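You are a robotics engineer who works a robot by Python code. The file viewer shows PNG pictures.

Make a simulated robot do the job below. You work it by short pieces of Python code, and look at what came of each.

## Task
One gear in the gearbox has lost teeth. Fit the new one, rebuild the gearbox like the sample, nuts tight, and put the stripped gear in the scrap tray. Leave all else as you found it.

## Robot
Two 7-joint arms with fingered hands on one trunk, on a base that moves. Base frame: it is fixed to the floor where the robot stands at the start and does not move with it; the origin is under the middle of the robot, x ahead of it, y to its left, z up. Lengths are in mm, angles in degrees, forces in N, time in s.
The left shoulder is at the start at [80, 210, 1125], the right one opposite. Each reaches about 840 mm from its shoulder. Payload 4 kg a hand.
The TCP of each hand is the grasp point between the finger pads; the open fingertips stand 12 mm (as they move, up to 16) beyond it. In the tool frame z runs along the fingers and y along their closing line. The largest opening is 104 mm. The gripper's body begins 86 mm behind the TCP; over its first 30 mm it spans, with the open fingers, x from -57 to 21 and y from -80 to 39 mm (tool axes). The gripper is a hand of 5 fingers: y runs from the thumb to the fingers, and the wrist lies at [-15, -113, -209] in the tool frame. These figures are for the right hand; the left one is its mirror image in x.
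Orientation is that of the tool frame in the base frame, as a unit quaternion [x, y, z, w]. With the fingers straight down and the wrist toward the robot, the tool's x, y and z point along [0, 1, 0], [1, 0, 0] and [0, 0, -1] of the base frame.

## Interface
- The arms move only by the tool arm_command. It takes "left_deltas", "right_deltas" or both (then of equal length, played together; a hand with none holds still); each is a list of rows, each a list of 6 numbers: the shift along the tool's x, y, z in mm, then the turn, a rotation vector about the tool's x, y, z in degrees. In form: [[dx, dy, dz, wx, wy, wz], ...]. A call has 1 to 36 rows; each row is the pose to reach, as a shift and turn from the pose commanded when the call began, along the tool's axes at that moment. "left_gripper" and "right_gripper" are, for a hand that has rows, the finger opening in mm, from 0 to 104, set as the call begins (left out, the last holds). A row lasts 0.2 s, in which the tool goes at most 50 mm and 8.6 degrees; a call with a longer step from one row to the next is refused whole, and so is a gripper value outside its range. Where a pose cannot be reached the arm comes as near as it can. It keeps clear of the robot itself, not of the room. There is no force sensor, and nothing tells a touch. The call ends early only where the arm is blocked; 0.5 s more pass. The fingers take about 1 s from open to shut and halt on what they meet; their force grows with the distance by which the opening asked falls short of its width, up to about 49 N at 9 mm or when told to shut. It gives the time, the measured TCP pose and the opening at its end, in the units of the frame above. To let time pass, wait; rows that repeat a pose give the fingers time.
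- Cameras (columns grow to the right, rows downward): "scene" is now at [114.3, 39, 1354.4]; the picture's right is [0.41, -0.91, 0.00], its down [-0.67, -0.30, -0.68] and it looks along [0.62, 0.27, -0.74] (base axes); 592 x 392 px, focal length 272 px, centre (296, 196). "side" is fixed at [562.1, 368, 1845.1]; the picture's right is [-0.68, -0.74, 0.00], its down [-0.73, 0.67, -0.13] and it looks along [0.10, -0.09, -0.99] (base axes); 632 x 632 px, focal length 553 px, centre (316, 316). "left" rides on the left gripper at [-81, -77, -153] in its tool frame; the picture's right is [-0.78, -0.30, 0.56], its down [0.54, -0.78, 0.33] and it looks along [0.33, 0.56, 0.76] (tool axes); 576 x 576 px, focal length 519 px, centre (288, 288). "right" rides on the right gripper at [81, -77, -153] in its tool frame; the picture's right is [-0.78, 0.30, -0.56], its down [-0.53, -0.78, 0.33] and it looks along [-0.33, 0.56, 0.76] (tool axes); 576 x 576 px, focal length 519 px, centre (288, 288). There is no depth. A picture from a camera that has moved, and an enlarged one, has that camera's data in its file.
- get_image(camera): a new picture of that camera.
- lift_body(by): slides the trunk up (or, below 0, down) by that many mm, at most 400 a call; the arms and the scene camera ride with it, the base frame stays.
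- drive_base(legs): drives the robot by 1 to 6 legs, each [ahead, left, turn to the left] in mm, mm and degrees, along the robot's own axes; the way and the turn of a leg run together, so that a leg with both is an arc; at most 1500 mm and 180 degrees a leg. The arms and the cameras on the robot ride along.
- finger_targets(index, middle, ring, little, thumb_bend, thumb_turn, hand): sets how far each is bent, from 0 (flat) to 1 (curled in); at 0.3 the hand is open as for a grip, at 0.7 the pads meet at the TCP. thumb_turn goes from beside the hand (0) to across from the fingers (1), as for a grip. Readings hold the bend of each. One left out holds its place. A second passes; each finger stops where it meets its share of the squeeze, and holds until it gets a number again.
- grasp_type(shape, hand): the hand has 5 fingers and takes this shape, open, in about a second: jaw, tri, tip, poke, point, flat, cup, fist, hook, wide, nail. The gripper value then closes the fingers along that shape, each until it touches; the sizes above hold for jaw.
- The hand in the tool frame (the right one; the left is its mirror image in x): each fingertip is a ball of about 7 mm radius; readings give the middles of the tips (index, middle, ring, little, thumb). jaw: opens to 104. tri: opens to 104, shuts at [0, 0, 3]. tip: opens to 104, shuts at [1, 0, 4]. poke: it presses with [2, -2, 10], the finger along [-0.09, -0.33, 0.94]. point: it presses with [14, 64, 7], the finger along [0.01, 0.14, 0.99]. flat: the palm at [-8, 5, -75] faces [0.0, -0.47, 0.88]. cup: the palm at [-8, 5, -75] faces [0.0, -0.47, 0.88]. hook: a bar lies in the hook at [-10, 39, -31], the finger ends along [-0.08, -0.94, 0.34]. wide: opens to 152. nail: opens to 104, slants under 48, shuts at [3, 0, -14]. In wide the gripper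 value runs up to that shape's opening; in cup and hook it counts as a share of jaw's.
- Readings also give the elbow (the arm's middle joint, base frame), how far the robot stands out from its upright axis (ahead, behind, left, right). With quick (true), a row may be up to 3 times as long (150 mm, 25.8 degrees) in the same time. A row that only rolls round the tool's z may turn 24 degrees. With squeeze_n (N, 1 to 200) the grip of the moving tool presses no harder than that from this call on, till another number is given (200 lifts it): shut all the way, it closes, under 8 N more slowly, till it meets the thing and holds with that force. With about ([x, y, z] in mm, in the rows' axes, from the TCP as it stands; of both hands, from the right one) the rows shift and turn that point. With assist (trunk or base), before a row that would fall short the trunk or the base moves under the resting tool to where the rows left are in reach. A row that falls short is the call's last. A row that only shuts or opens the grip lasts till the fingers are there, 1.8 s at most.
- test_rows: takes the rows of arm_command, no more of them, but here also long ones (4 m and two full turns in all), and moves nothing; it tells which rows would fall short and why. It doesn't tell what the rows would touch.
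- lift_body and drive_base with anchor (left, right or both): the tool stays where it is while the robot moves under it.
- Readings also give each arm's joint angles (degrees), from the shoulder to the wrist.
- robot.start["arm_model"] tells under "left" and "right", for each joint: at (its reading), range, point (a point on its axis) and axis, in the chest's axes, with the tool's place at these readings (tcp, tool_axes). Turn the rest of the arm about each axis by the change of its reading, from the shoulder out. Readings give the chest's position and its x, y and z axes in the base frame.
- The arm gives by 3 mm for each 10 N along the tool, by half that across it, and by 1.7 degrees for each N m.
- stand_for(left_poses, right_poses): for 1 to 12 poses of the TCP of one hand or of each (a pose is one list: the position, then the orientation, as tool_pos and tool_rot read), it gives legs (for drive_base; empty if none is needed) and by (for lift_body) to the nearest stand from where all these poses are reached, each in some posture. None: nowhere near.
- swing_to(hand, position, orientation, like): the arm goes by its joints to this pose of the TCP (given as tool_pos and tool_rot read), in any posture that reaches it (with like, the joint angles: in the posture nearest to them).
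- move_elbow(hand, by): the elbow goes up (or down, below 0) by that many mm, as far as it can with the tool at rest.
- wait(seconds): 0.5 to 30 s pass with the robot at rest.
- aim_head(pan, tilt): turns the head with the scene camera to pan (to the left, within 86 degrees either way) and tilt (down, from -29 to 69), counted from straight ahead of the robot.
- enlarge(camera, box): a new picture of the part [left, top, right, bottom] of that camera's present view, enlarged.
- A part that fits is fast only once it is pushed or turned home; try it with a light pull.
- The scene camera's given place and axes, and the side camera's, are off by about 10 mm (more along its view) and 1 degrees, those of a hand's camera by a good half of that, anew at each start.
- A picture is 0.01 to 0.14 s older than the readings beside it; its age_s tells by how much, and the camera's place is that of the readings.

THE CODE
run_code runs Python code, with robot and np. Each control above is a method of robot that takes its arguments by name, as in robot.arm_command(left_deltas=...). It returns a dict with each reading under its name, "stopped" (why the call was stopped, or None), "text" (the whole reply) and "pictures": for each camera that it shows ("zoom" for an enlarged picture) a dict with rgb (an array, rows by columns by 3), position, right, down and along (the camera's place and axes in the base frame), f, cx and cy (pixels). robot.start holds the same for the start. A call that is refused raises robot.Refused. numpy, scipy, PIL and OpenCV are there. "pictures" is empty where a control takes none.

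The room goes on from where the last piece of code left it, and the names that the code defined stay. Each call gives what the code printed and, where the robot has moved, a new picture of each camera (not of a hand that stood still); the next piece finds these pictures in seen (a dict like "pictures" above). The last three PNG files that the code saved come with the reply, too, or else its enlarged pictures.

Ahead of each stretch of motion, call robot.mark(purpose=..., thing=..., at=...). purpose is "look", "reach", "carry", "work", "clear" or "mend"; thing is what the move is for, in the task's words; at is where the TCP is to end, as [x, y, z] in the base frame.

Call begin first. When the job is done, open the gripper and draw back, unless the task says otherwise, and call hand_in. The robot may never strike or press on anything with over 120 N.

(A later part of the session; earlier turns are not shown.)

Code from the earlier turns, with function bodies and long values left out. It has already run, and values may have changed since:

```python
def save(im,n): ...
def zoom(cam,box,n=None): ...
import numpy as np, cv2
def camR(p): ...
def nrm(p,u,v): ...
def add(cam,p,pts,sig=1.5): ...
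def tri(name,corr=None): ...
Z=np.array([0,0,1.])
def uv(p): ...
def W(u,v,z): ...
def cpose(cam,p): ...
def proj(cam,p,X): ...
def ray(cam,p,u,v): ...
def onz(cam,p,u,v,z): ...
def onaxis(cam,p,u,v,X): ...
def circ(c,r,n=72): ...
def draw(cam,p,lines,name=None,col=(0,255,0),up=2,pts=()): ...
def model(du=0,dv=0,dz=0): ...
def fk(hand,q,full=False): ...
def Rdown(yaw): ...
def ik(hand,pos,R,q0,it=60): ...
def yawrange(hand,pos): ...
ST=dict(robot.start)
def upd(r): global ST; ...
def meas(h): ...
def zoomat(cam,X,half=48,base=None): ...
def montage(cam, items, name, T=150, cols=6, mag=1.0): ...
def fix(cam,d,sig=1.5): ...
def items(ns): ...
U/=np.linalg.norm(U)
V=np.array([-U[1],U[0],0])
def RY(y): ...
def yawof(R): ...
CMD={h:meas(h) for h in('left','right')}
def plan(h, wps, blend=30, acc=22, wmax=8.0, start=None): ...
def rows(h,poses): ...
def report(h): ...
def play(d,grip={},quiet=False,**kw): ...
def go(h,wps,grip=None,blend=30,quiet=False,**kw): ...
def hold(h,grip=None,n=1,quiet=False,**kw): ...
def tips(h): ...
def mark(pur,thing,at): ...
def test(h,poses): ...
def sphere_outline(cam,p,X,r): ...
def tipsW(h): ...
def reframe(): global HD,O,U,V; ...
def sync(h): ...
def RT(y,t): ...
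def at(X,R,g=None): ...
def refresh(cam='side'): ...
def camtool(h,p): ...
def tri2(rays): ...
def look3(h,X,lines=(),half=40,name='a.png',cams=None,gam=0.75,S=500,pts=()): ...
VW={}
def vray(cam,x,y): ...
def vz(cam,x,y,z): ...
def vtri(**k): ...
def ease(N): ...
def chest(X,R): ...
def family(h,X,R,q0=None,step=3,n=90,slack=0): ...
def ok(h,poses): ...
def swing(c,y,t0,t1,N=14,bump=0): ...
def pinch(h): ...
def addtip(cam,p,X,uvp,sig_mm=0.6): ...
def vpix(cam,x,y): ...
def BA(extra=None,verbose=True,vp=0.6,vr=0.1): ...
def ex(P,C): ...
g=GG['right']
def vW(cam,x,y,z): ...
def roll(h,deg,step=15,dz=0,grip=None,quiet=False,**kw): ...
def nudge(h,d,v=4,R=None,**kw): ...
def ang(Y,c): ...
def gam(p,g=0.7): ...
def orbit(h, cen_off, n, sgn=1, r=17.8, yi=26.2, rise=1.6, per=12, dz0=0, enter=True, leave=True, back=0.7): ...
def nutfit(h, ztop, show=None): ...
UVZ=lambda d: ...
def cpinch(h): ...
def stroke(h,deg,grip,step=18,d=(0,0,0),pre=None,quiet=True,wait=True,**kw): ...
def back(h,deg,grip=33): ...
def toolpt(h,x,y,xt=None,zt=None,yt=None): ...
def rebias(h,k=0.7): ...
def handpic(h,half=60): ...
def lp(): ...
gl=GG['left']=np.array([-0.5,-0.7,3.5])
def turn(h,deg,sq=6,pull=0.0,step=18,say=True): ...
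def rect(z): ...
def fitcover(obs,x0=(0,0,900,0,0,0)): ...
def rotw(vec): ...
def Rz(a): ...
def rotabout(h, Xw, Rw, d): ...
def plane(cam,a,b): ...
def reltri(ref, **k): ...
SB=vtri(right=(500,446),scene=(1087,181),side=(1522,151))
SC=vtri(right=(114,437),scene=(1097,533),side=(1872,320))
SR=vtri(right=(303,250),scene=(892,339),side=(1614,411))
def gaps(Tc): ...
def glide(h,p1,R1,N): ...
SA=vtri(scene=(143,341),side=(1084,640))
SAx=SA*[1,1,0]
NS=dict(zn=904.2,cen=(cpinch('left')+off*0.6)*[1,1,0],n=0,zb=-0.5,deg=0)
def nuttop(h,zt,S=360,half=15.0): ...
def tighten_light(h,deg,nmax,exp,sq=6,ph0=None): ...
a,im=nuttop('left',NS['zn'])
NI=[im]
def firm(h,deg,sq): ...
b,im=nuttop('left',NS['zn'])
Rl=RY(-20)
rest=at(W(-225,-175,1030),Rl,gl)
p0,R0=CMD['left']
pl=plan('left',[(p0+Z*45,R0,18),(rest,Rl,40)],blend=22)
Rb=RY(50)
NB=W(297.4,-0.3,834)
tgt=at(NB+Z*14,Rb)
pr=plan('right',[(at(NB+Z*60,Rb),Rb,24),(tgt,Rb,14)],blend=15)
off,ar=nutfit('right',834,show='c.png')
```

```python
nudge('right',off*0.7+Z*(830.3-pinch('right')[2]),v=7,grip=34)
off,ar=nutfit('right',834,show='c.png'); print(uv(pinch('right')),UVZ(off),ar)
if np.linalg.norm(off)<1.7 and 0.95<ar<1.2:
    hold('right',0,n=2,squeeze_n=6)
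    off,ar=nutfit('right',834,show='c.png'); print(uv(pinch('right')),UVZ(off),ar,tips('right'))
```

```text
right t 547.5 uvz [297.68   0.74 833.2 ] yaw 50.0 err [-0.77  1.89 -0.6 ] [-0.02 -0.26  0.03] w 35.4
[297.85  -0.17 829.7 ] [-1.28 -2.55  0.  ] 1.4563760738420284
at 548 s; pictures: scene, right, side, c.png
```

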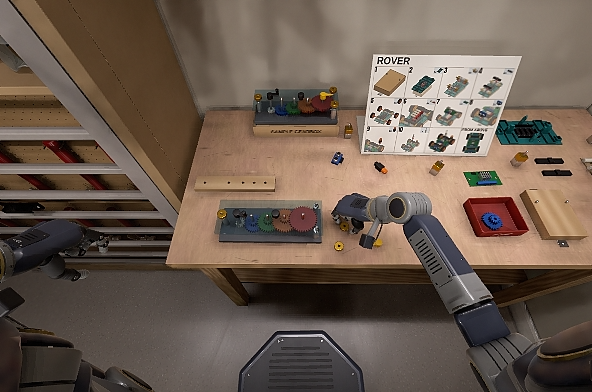

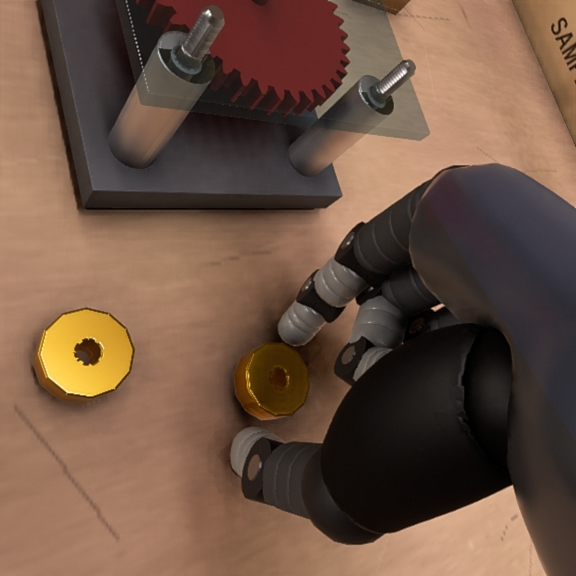

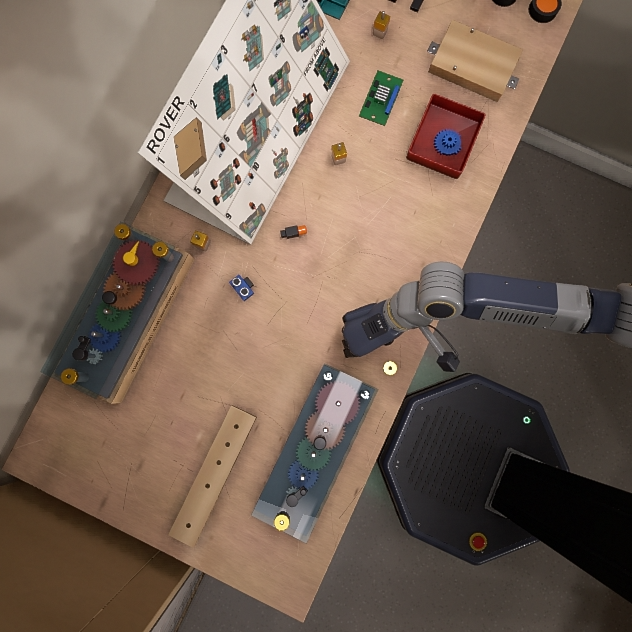

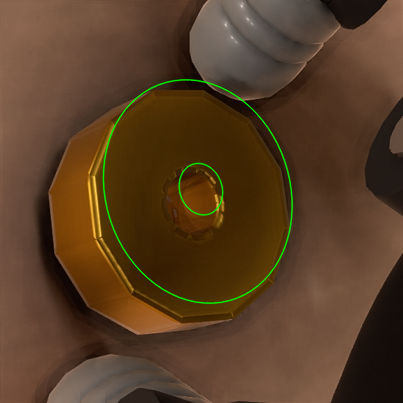

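```python
c=pinch('right')*[1,1,0]+Z*834
look3('right',c,half=24,cams=['right','scene'],S=600,gam=0.6,lines=[circ(c,12.1),circ(c,3)])
print(UVZ(vW('right',*proj('right',VW['right'][0],c)[0]*VW['right'][1],834)-c))
```

```text
[-0.  0.  0.]
at 548 s; pictures: a.png
```

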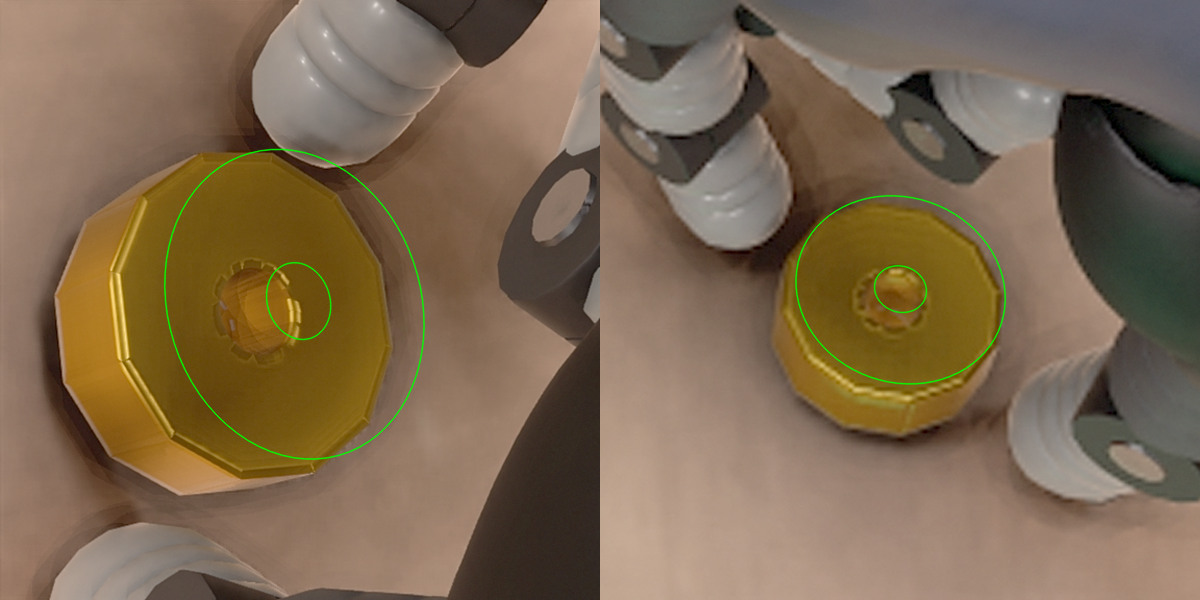

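```python
e1=vW('right',257,312,834)-c; e2=vW('scene',891,302,834)-c; print(UVZ(e1),UVZ(e2))
off=(0.6*e1+0.4*e2)*[1,1,0]
p0,R0=CMD['right']; pa=pinch('right')
play({'right':[(p0+off*0.8+Z*0.3,R0)]})
rest_=UVZ(pa+off-pinch('right')); print(rest_)
if np.abs(rest_[:2]).max()<1.7: hold('right',0,n=2,squeeze_n=6)
c=pinch('right')*[1,1,0]+Z*834; print(tips('right'))
look3('right',c,half=24,cams=['right','scene'],S=600,gam=0.6,lines=[circ(c,12.1),circ(c,3)])
```

```text
[ 0.04 -4.1   0.  ] [-1.24 -1.67  0.  ]
right t 548.1 uvz [297.91  -4.18 833.8 ] yaw 50.0 err [-0.17 -0.53 -0.3 ] [-0.02 -0.26  0.03] w 35.2
[-0.7   1.79 -0.6 ]
[[  0.2  24.    4.1]
 [ -9.8  -3.9 -46.5]
 [ -0.6 -25.3   2.7]]
at 548 s; pictures: scene, side, a.png
```

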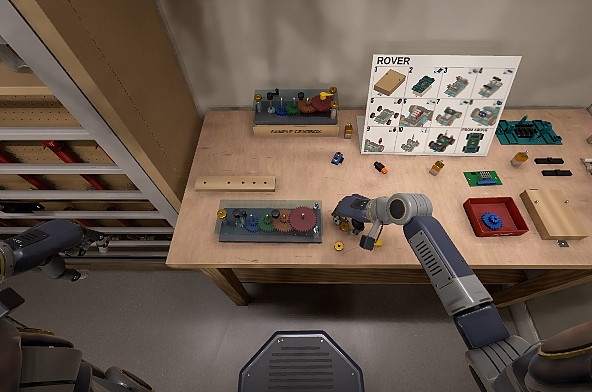

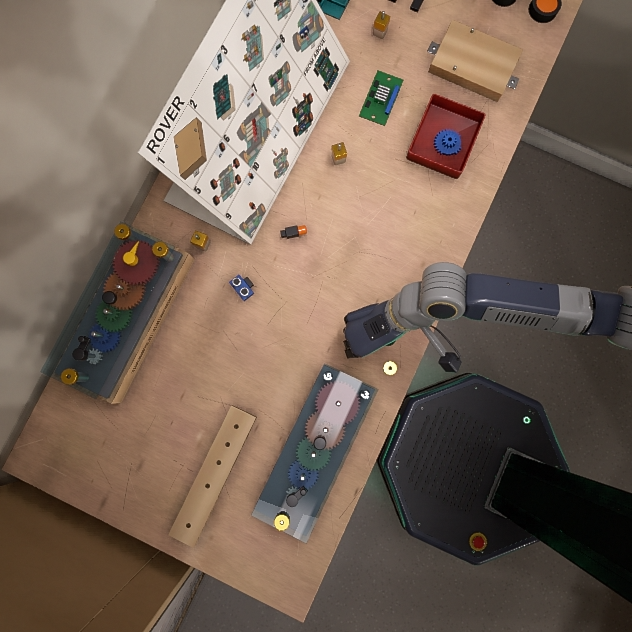

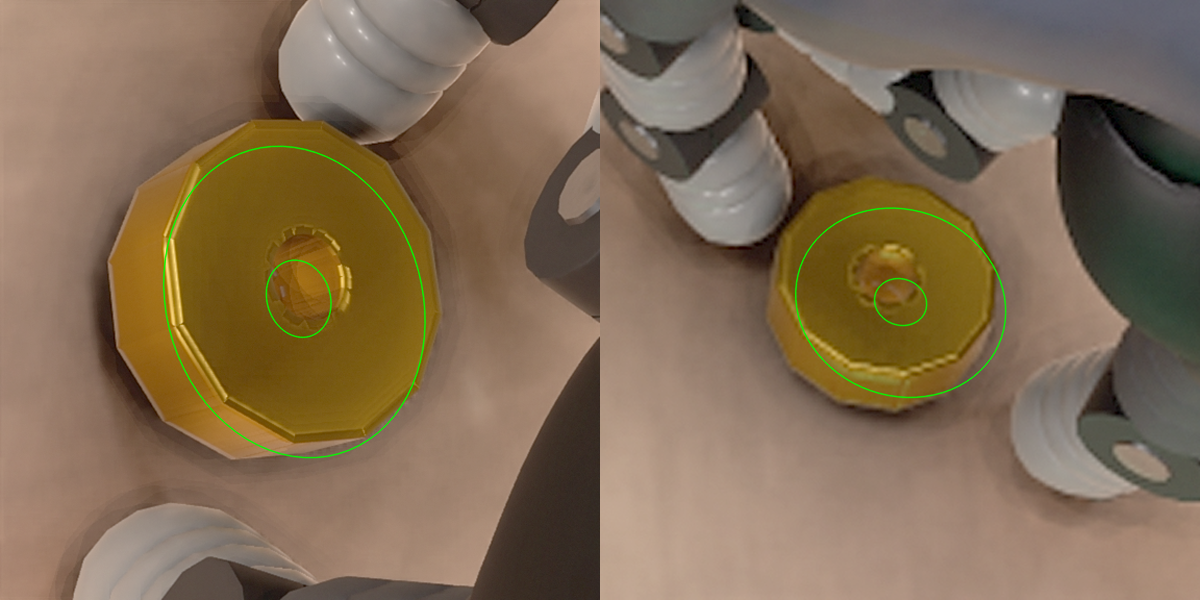

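```python
e1=vW('right',308,278,834)-c; e2=vW('scene',886,277,834)-c; print((Rb.T@e1).round(1),(Rb.T@e2).round(1))
hold('right',0,n=2,squeeze_n=6); t_=tips('right'); print(t_)
if 32<t_[0,1]-t_[2,1]<38:
    Rs=RY(80); SBx=SB*[1,1,0]; tgt=at(SBx+Z*916,Rs)
    mark('carry','nut B',at(SBx+Z*900,Rs))
    p0,R0=CMD['right']
    ps=plan('right',[(p0+Z*20,R0,11),(p0+Z*100,RY(60),28),(at(SBx+Z*936,Rs),Rs,26),(tgt,Rs,10)],blend=[6,26,10])
    for p,Rr in ps: print(uv(p+Rr@g).round(0),end=' ')
    t=ok('right',ps); print(len(ps),t)
    if 'every' in t:
        play({'right':ps}); print(uv(pinch('right')),tips('right'))
        look3('right',SBx+Z*903,half=30,cams=['right','scene','side'],S=660,gam=0.6,lines=[np.array([SBx+Z*887,SBx+Z*922])])
```

```text
[-0.2  1.9  0. ] [-1.5  3.1  0. ]
right t 549.4 uvz [297.85  -4.05 833.8 ] yaw 50.1 err [-0.23 -0.4  -0.3 ] [-0.02 -0.26  0.14] w 21.2
[[  0.   15.6   3.6]
 [ -7.6  -4.7 -50.1]
 [ -0.3 -20.1   3. ]]
[298.  -5. 841.] [298.  -5. 852.] [298.  -5. 875.] [298.  -5. 903.] [293.  -2. 924.] [275.   6. 932.] [252.  17. 934.] [229.  28. 935.] [216.  35. 933.] [214.  36. 925.] [214.  36. 916.] 11 every row is in reach
right t 552.1 uvz [211.55  36.95 917.6 ] yaw 79.7 err [-1.69  0.71 -1.9 ] [-0.09 -0.33 -0.31] w 22.3
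[212.15  36.23 914.1 ] [[  0.   17.1   3.6]
 [ -7.9  -2.9 -54.7]
 [ -0.1 -19.6   1.9]]
at 552 s; pictures: scene, right, side, a.png
```

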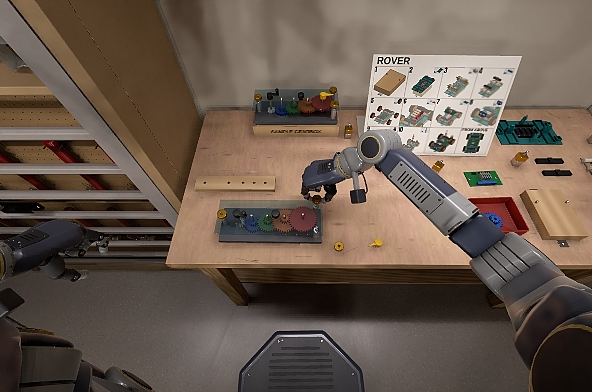

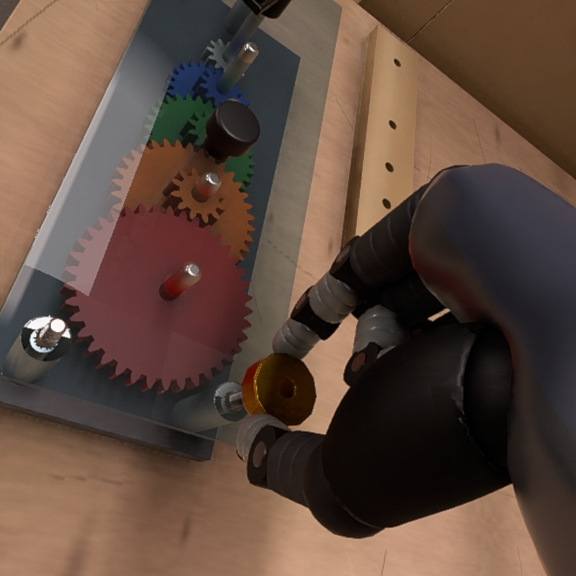

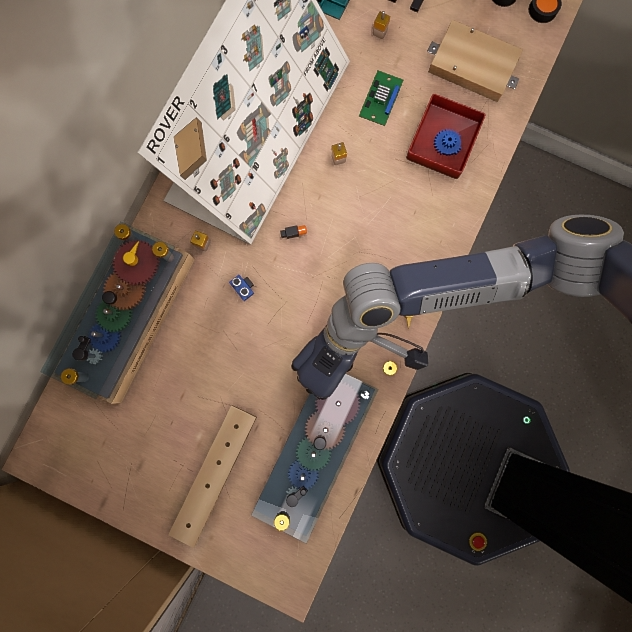

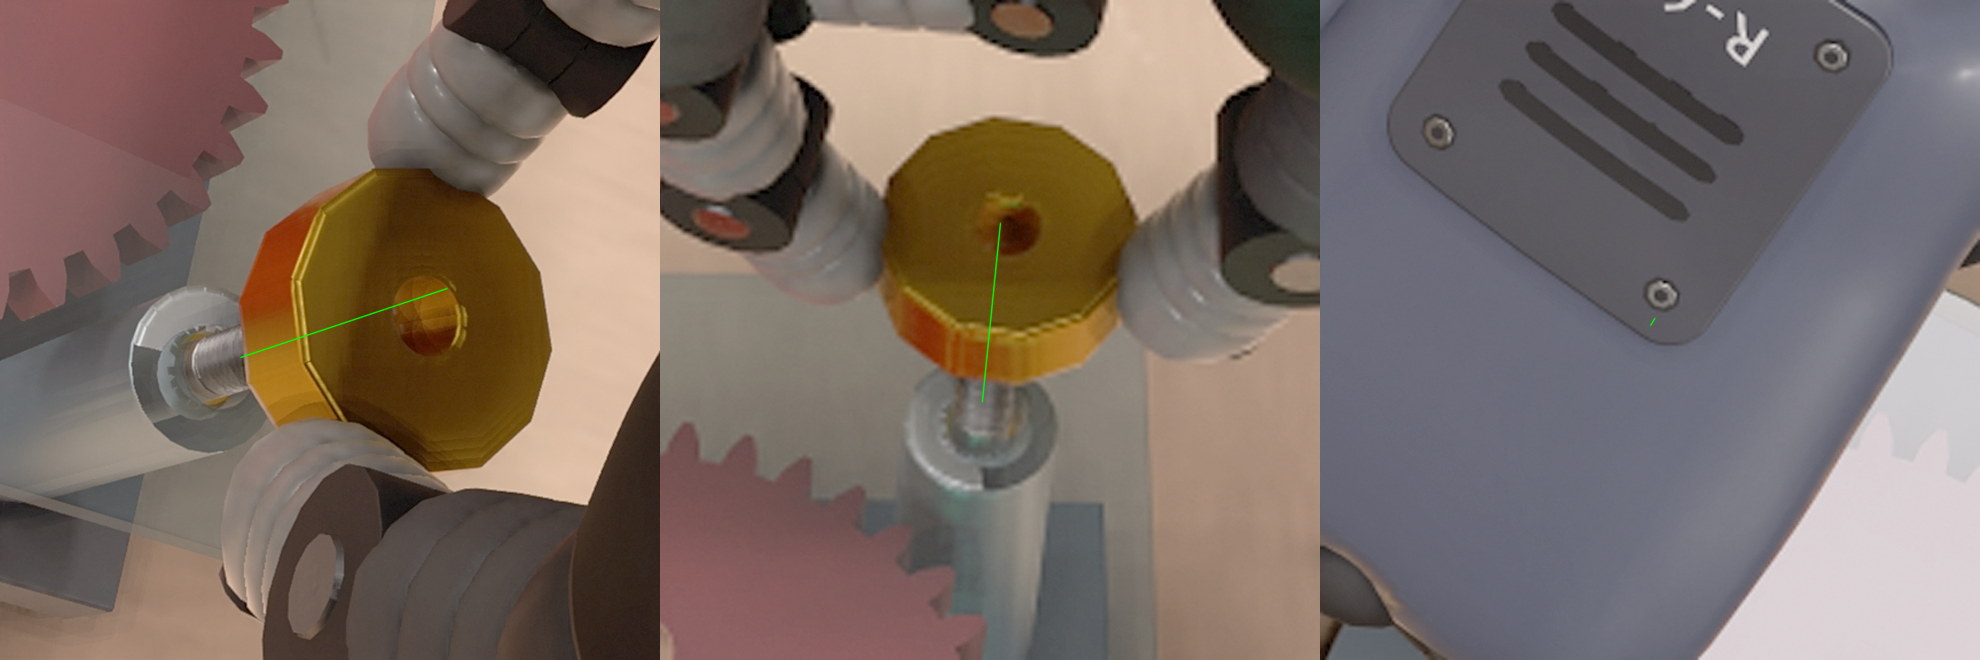

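```python
ref=SBx+Z*882.3
X=reltri(ref,right=((426,316),(201,369)),scene=((1010,228),(981,427)))
for z in (917,919,921): print(z,(vz('right',426,316,z)-vz('right',201,369,882.3))[:2],(vz('scene',1010,228,z)-vz('scene',981,427,882.3))[:2])
e=(X-ref)*[1,1,0]
nudge('right',-e*0.8+Z*(913.2-X[2]),v=3)
print(uv(pinch('right')))
look3('right',SBx+Z*902,half=26,cams=['right','scene'],S=660,gam=0.6)
```

```text
rel [ 1.01  1.5  37.03] [0.17, 0.17]
917 [0.16 2.99] [1.17 2.72]
919 [0.9 1.8] [1.03 1.49]
921 [1.64 0.6 ] [0.89 0.26]
right t 552.9 uvz [211.73  35.48 913.4 ] yaw 79.7 err [-0.71  0.44  0.03] [ 0.02 -0.36 -0.31] w 22.4
[212.33  34.77 909.9 ]
at 553 s; pictures: scene, right, side, a.png
```

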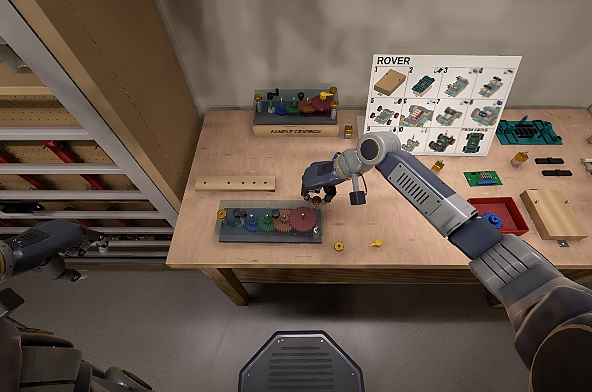

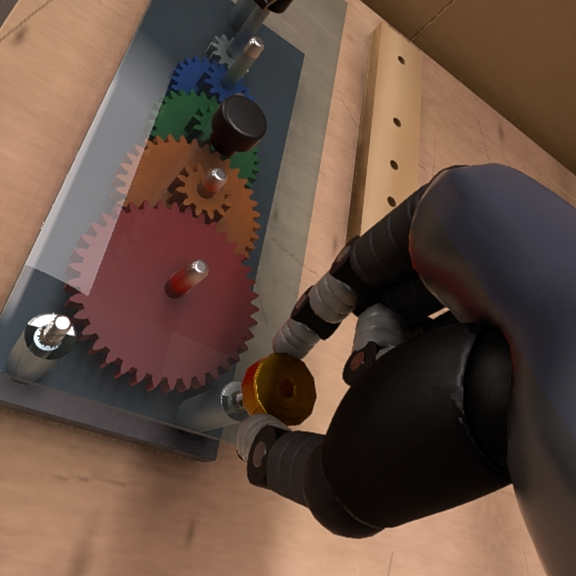

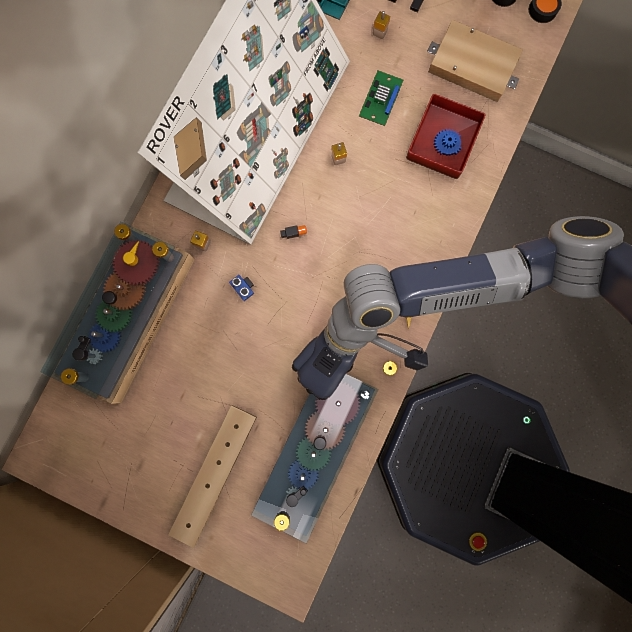

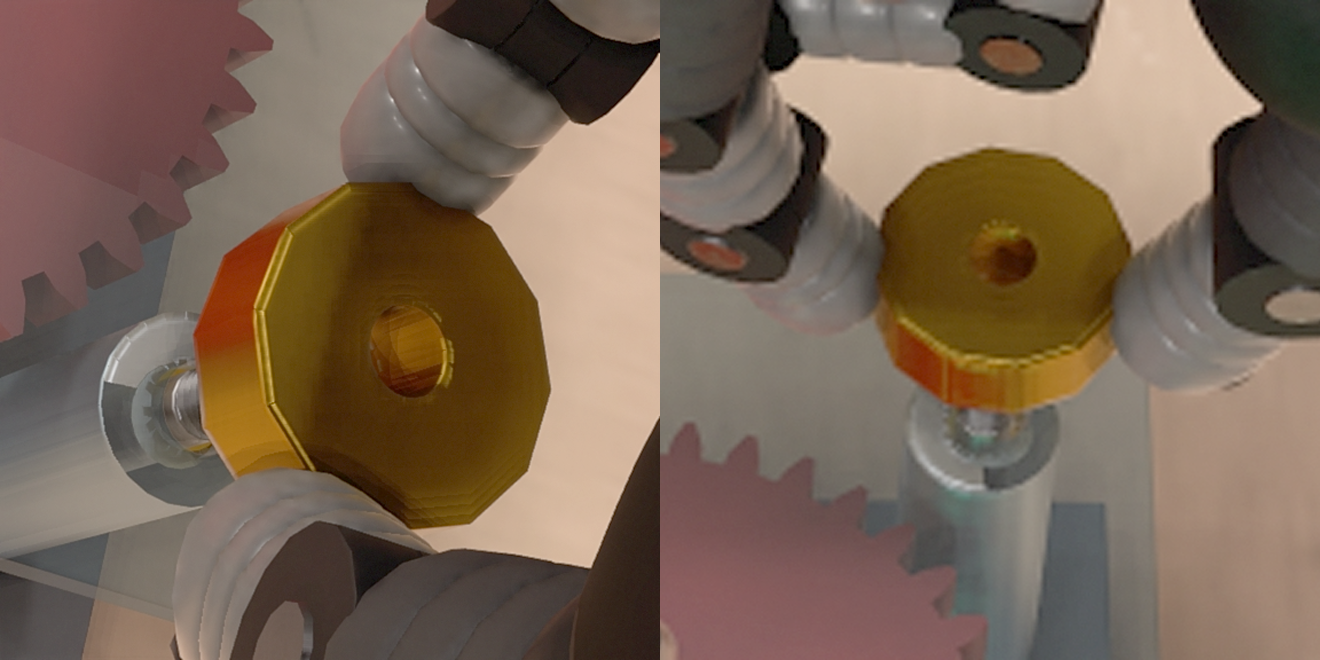

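```python
X=reltri(ref,right=((407,352),(183,409)),scene=((1003,256),(982,427)))
for z in (913,914,915): print(z,(vz('right',407,352,z)-vz('right',183,409,882.3))[:2],(vz('scene',1003,256,z)-vz('scene',982,427,882.3))[:2])
e=(X-ref)*[1,1,0]
if np.linalg.norm(e)<1.3:
    p0,R0=CMD['right']; dz=X[2]-908.5
    play({'right':[(p0-e*0.6-Z*dz*0.33,R0),(p0-e*0.6-Z*dz*0.66,R0),(p0-e*0.6-Z*dz,R0)]})
    print(uv(pinch('right')),tips('right'))
    look3('right',SBx+Z*902,half=26,cams=['right','scene'],S=660,gam=0.6,lines=[circ(SBx+Z*908.5,12.1)])
```

```text
rel [ 0.48  1.16 31.95] [0.02, 0.02]
913 [0.1  1.78] [0.57 1.9 ]
914 [0.47 1.18] [0.5  1.29]
915 [0.84 0.58] [0.43 0.68]
right t 553.8 uvz [210.13  35.79 905.7 ] yaw 79.7 err [-2.02  1.44 -1.92] [-0.09 -0.33 -0.31] w 22.7
[210.73  35.06 902.2 ] [[ -0.2  16.    4. ]
 [ -8.7  -3.3 -53.5]
 [ -0.1 -19.6   1.9]]
at 554 s; pictures: scene, right, side, a.png
```

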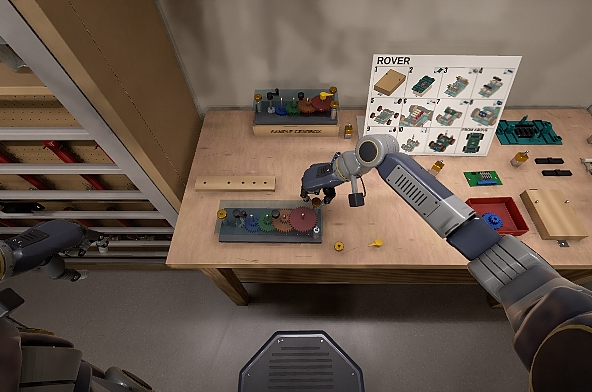

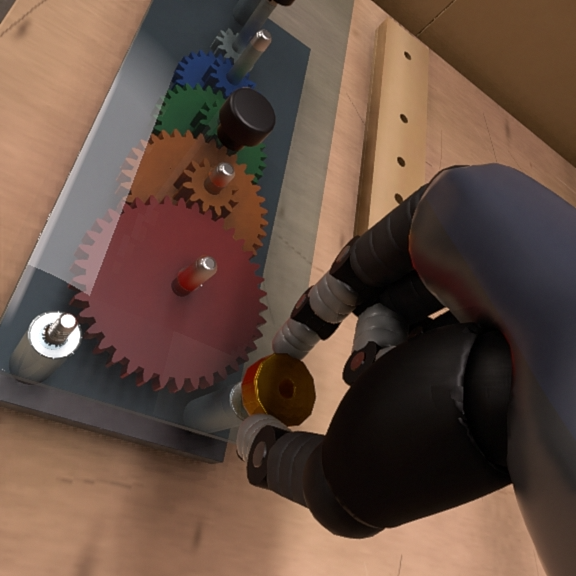

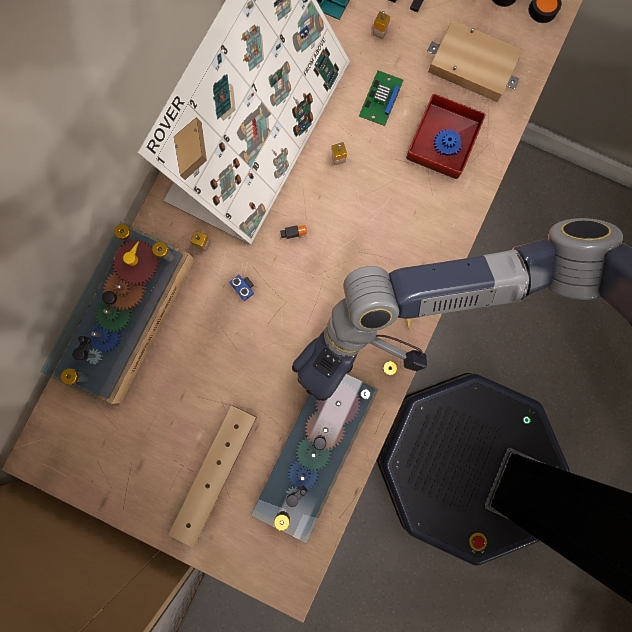

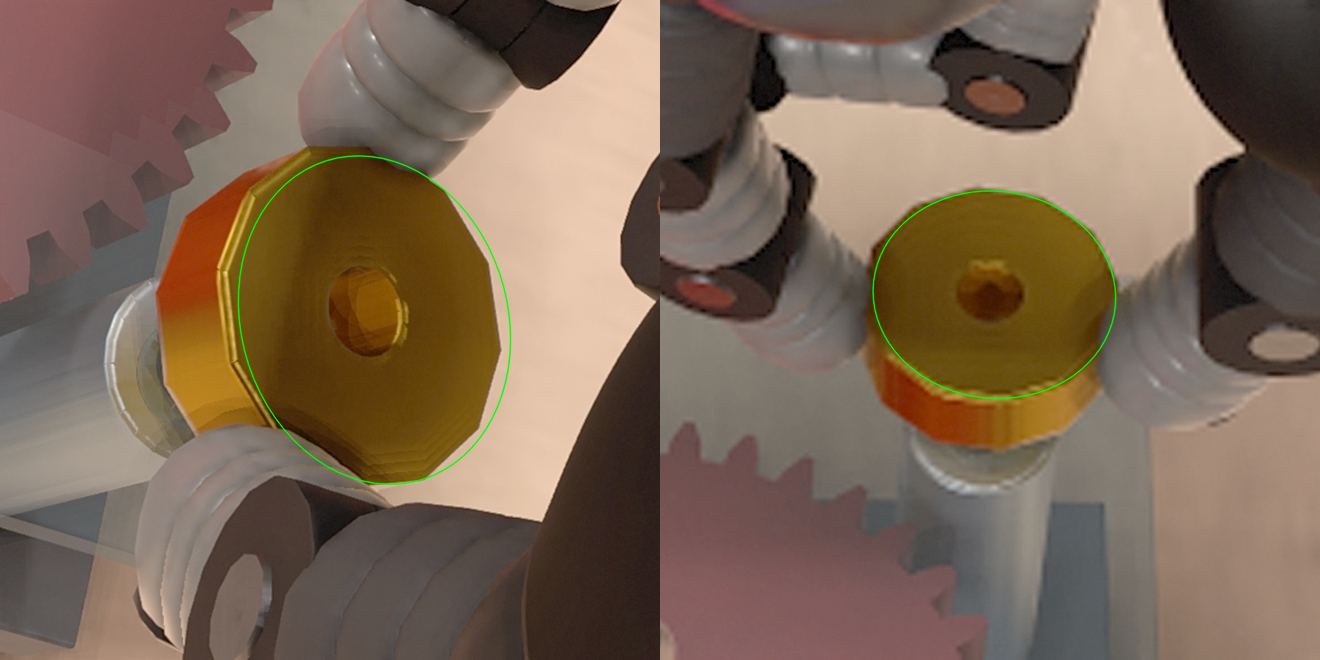

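```python
mark('work','nut B',at(SBx+Z*896,RY(-45)))
p0,R0=CMD['right']
play({'right':[(p0-Z*1.8+U*0.3,R0),(p0-Z*3.6+U*0.5,R0)]})
off,ar=nutfit('right',904.2); print(uv(pinch('right')),UVZ(off),ar)
NS=dict(zn=904.2,cen=(cpinch('right')+off*0.7)*[1,1,0],n=0,zb=0.0,deg=-125)
stroke('right',-125,None,d=(NS['cen']-cpinch('right'))*[1,1,0]-Z*0.3,wait=False); NS['zn']-=0.28
print(tips('right'),UVZ(meas('right')[0]-CMD['right'][0]),yawof(CMD['right'][1]))
for i in range(2):
    if not back('right',195): break
    if not turn('right',-195,sq=6): break
print(NS['deg'],NS['zn'],ST['right_elbow'])
look3('right',SBx+Z*902,half=26,cams=['right','side'],S=660,gam=0.6,lines=[circ(SBx+Z*NS['zn'],12.1)])
```

```text
right t 554.5 uvz [211.28  33.51 905.  ] yaw 79.6 err [-1.37 -0.83  0.98] [-0.09 -0.33 -0.42] w 22.9
[211.88  32.79 901.5 ] [2.43 2.19 0.  ] 1.0274872230820924
[[ -0.2  16.    4. ]
 [ -8.   -2.8 -55.8]
 [ -0.2 -19.1   1.6]] [-2.3   2.43 -0.02] -45.0
1 off [3.2 0.5] ar 1.075 w 16.6 x 0.9 0.3 y 15.2 -18.5 err [-3.7  1.3  0.3] z -3.7
2 off [1.9 0.6] ar 1.081 w 20.2 x 1.0 -0.8 y 16.1 -19.1 err [-2.3  2.2  0.6] z -3.4
-515 903.0533333333335 [397.3, 75.1, 1066.9]
at 570 s; pictures: scene, right, side, a.png
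```

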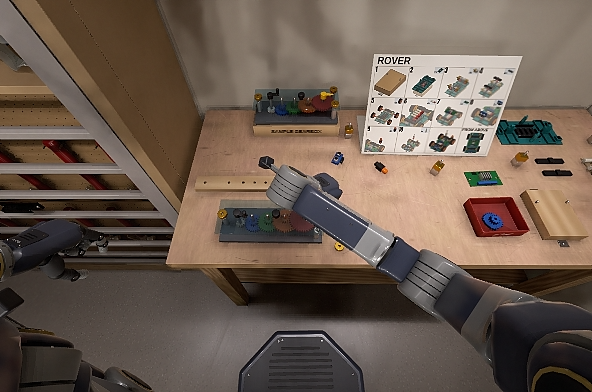

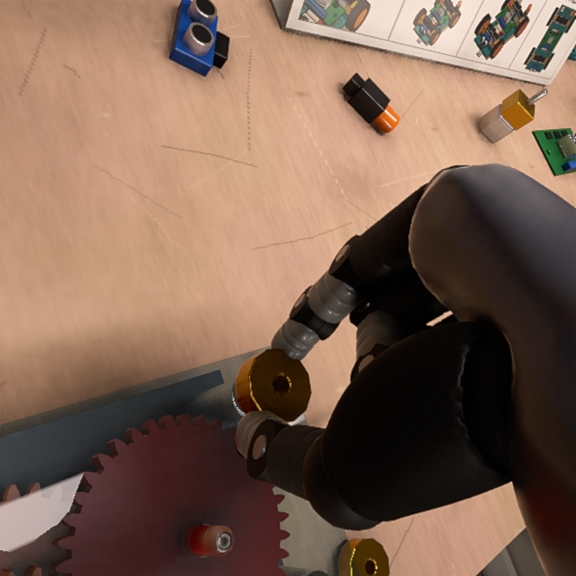

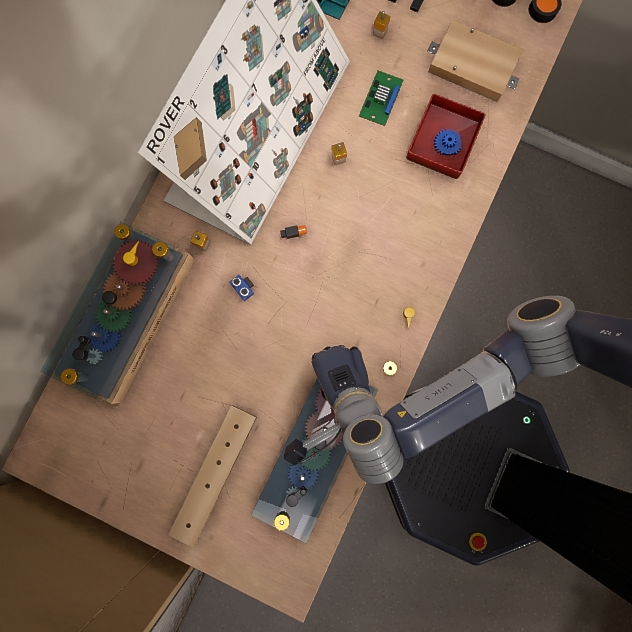

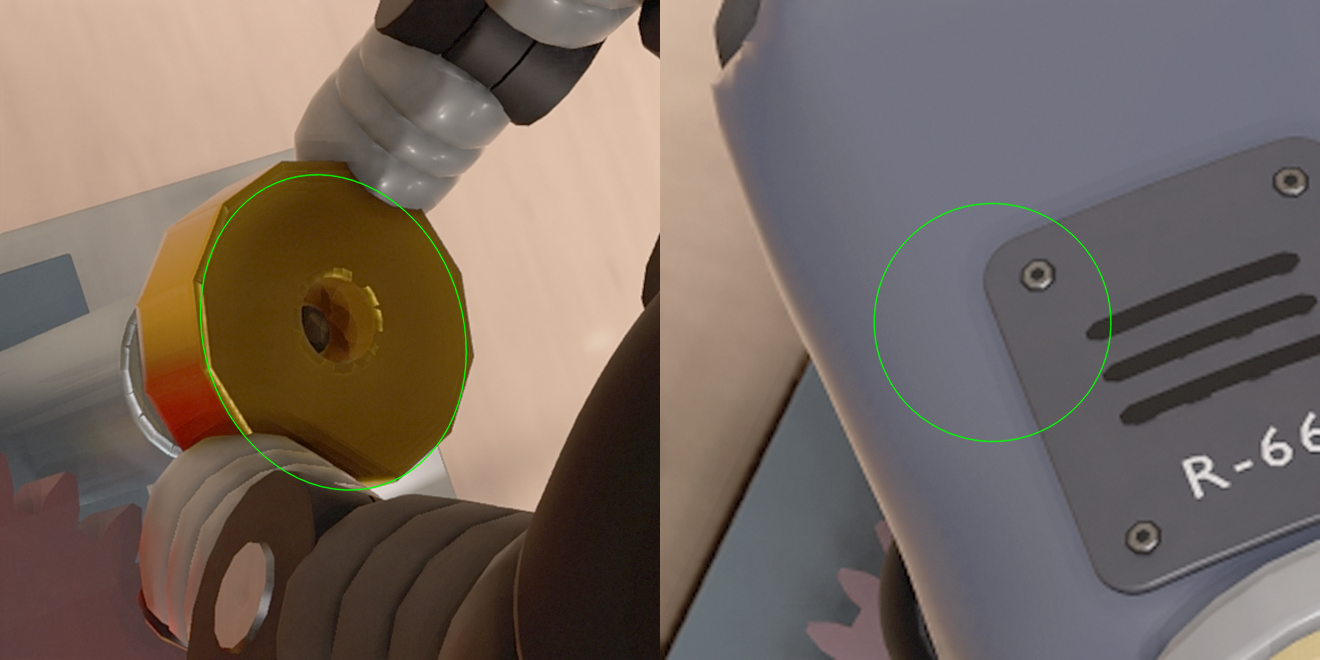

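```python
NS['zb']=-0.8
NI=[]
for i in range(6):
    if not back('right',195): break
    a,im=nuttop('right',NS['zn']); NI.append(im)
    o_=turn('right',-195,sq=6)
    b,im=nuttop('right',NS['zn']); NI.append(im); print('   phase %.1f -> %.1f, change mod 30: %.1f'%(a,b,(b-a)%30))
    if not o_: break
print(NS['deg'],NS['zn'],ST['right_elbow'])
save(np.hstack(NI[-4:]),'a.png')
```

```text
3 off [2.7 1.8] ar 1.077 w 20.6 x -0.7 -2.2 y 16.2 -17.5 err [-2.7 -2.  -0.1] z -4.9
   phase 29.9 -> 10.0, change mod 30: 10.0
4 off [-0.4 -0.9] ar 1.088 w 22.2 x -0.3 -2.6 y 17.0 -18.1 err [-1.6 -2.9 -0.6] z -5.4
   phase 9.2 -> 7.6, change mod 30: 28.4
5 off [ 1.2 -1.5] ar 1.082 w 22.0 x -0.3 -1.3 y 16.7 -18.3 err [-0.4 -2.8 -0.5] z -5.3
   phase 3.3 -> 29.4, change mod 30: 26.1
6 off [ 0.3 -1.2] ar 1.116 w 22.0 x 1.4 -1.6 y 14.1 -17.8 err [-1.3 -1.9 -0. ] z -4.8
   phase 28.0 -> 9.8, change mod 30: 11.7
7 off [ 0.4 -0.5] ar 1.086 w 20.3 x 0.2 -1.4 y 17.0 -18.2 err [-2.8  0.3 -0.2] z -5.0
   phase 9.5 -> 0.4, change mod 30: 20.8
8 off [ 0.2 -5.2] ar 1.090 w 22.1 x 1.0 -9.0 y 15.3 -16.4 err [-1.1 -1.7 -0.1] z -4.9
   phase 29.8 -> 15.8, change mod 30: 16.0
-1685 900.4533333333338 [405.2, 64.8, 1067.3]
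at 612 s; pictures: scene, right, side, a.png
```

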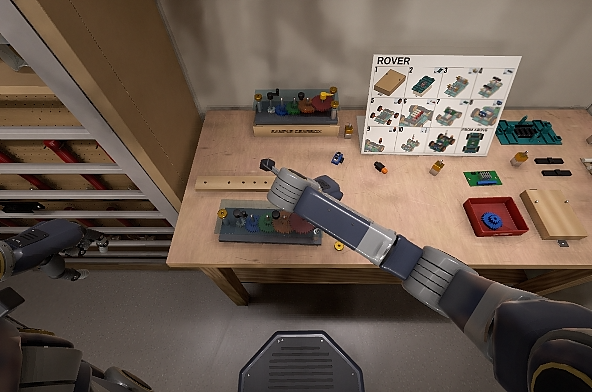

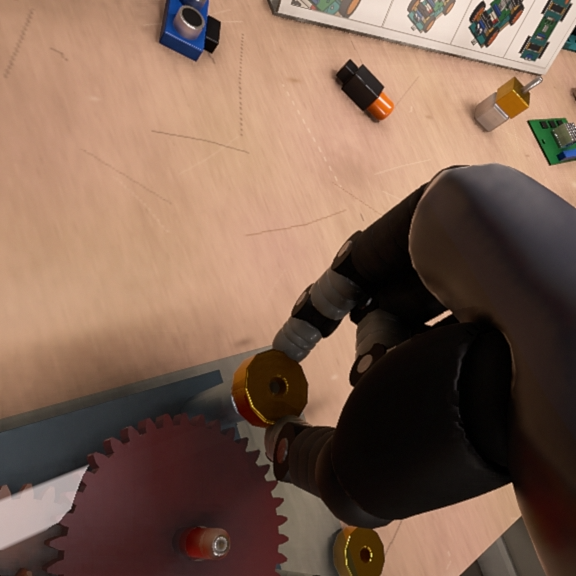

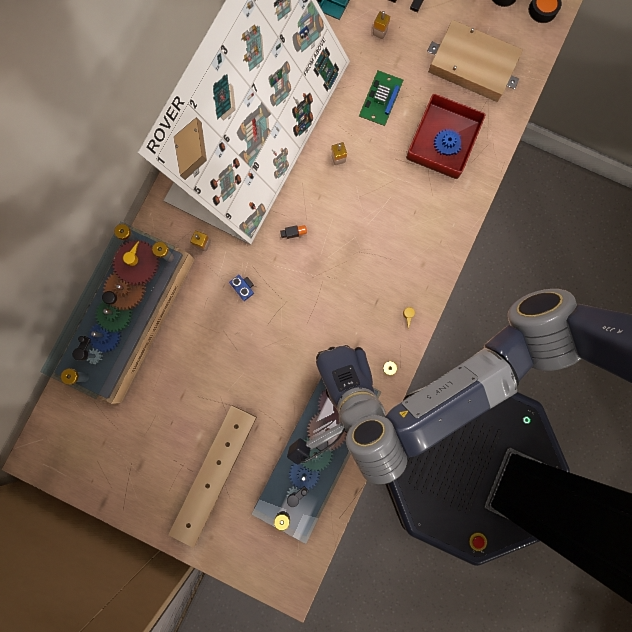

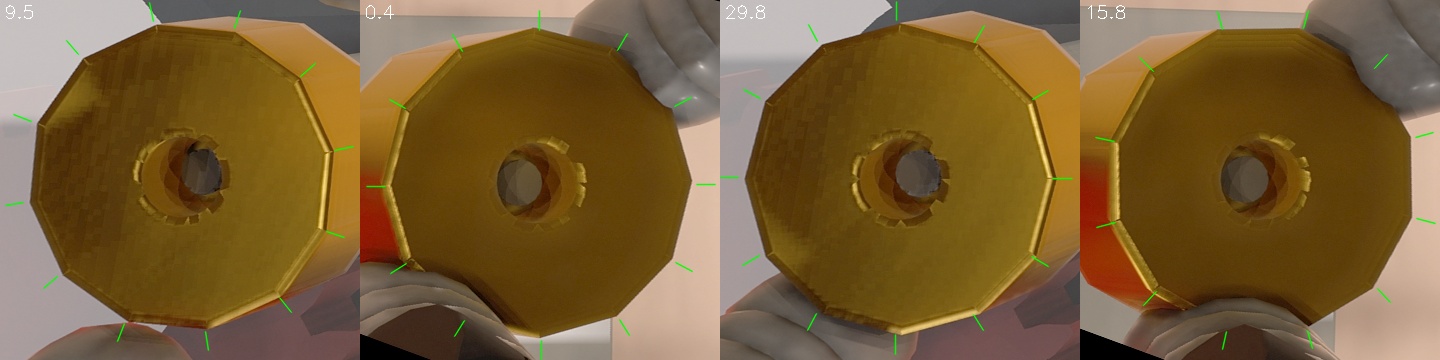

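```python
NS['zn']=900.4; NS['zb']=-0.8
back('right',100,grip=36)
a,im=nuttop('right',NS['zn']); NI=[im]
firm('right',-40,12)
b,im=nuttop('right',NS['zn']); NI.append(im); print(a,b)
save(np.hstack(NI),'a.png')
```

```text
centre off [-1.9 -4.9  0. ] dz -0.3 ar 1.084
14.23396974805653 14.153932643009739
at 616 s; pictures: scene, right, side, a.png
```

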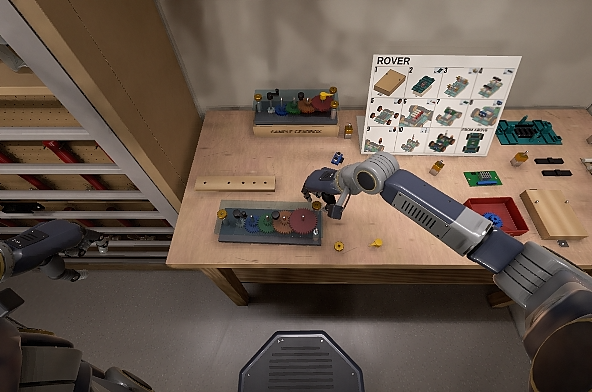

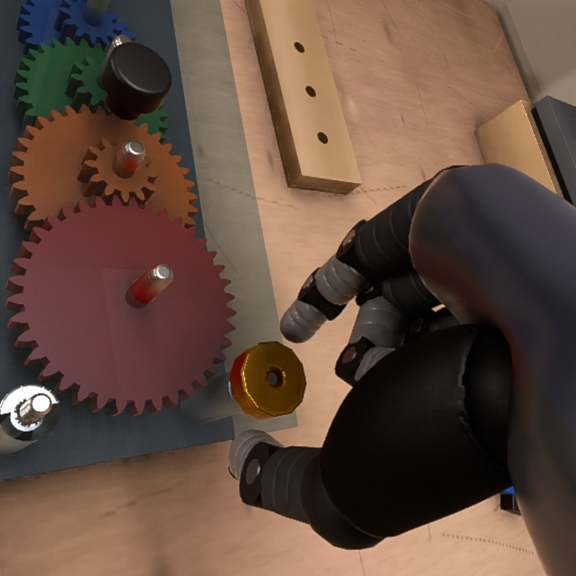

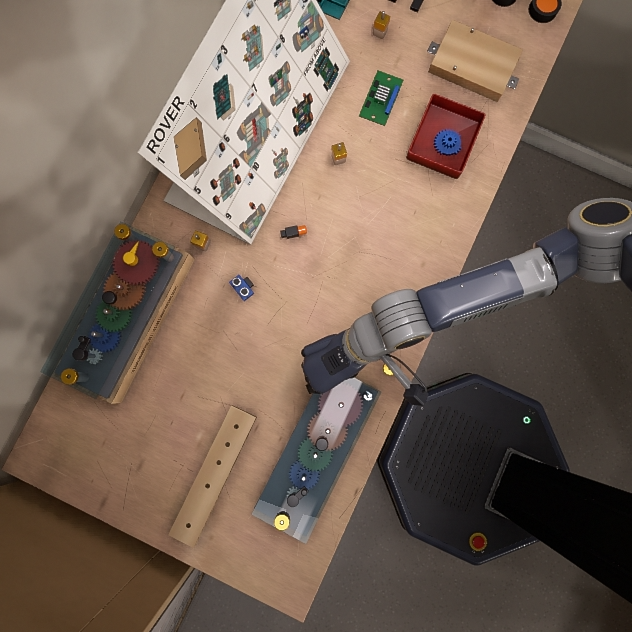

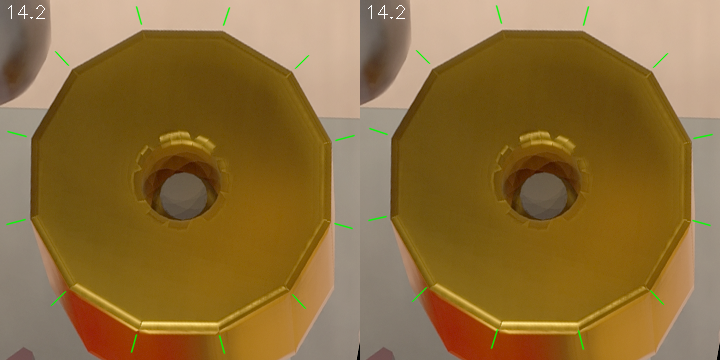

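```python
look3('right',W(195,-20,900),half=45,cams=['side','scene'],S=700,gam=0.7,name='a.png',pts=[SC,SR,SB]); VR=dict(VW)
look3('right',SAx+Z*900,half=24,cams=['side'],S=400,gam=0.7,name='b.png',pts=[SA]); VA=dict(VW)
```

```text
at 616 s; pictures: a.png, b.png
```

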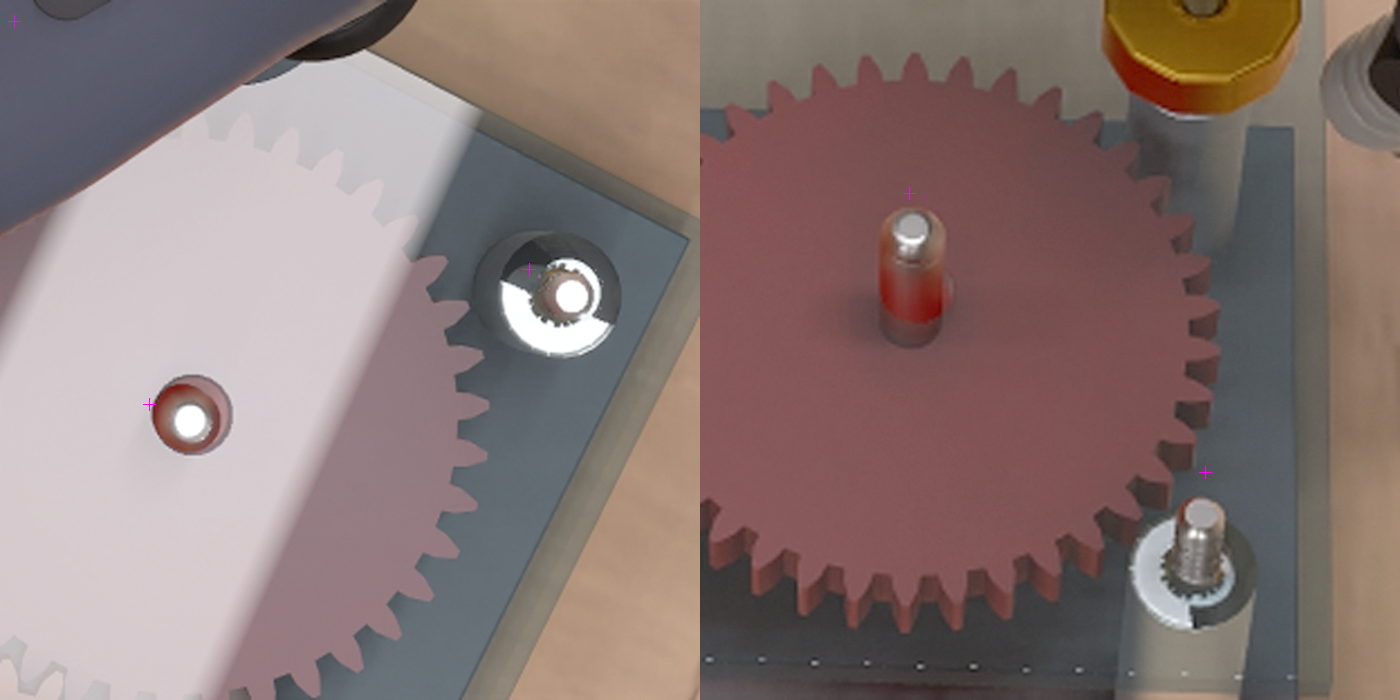

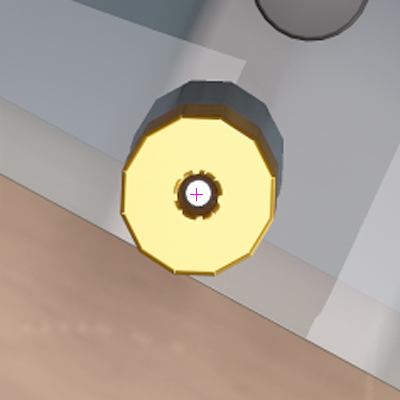

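```python
VW.update(VR); SC=vW('side',572,297,897.7); SR=vW('side',190,421,901.8); print(uv(SC),uv(SR))
off,ar=nutfit('right',NS['zn'])
play({'right':[(CMD['right'][0]+off*0.85,CMD['right'][1])]})
NS['cen']=cpinch('right')*[1,1,0]
a,im=nuttop('right',NS['zn']); NI=[im]
firm('right',-35,12)
b,im=nuttop('right',NS['zn']); NI.append(im); print(a,b)
save(np.hstack(NI),'a.png')
look3('right',W(195,-20,900),half=45,cams=['side'],S=500,gam=0.7,name='b.png',pts=[SC,SR])
```

```text
[212.95 -42.83 897.7 ] [177.94  -5.62 901.8 ]
right t 616.2 uvz [214.24  30.1  899.3 ] yaw 54.9 err [-1.66  0.15  0.2 ] [ 0.1  -0.05 -0.11] w 38.2
centre off [ 1.8 -0.9  0. ] dz -0.2 ar 1.086
w 22.9 tips [ 0.1 18.1  2.9] [ -0.1 -16.8   1.2] err [-1.   0.3  0.5] z -4.4
14.492313903258868 19.37549539611119
at 620 s; pictures: scene, right, side, a.png, b.png
```

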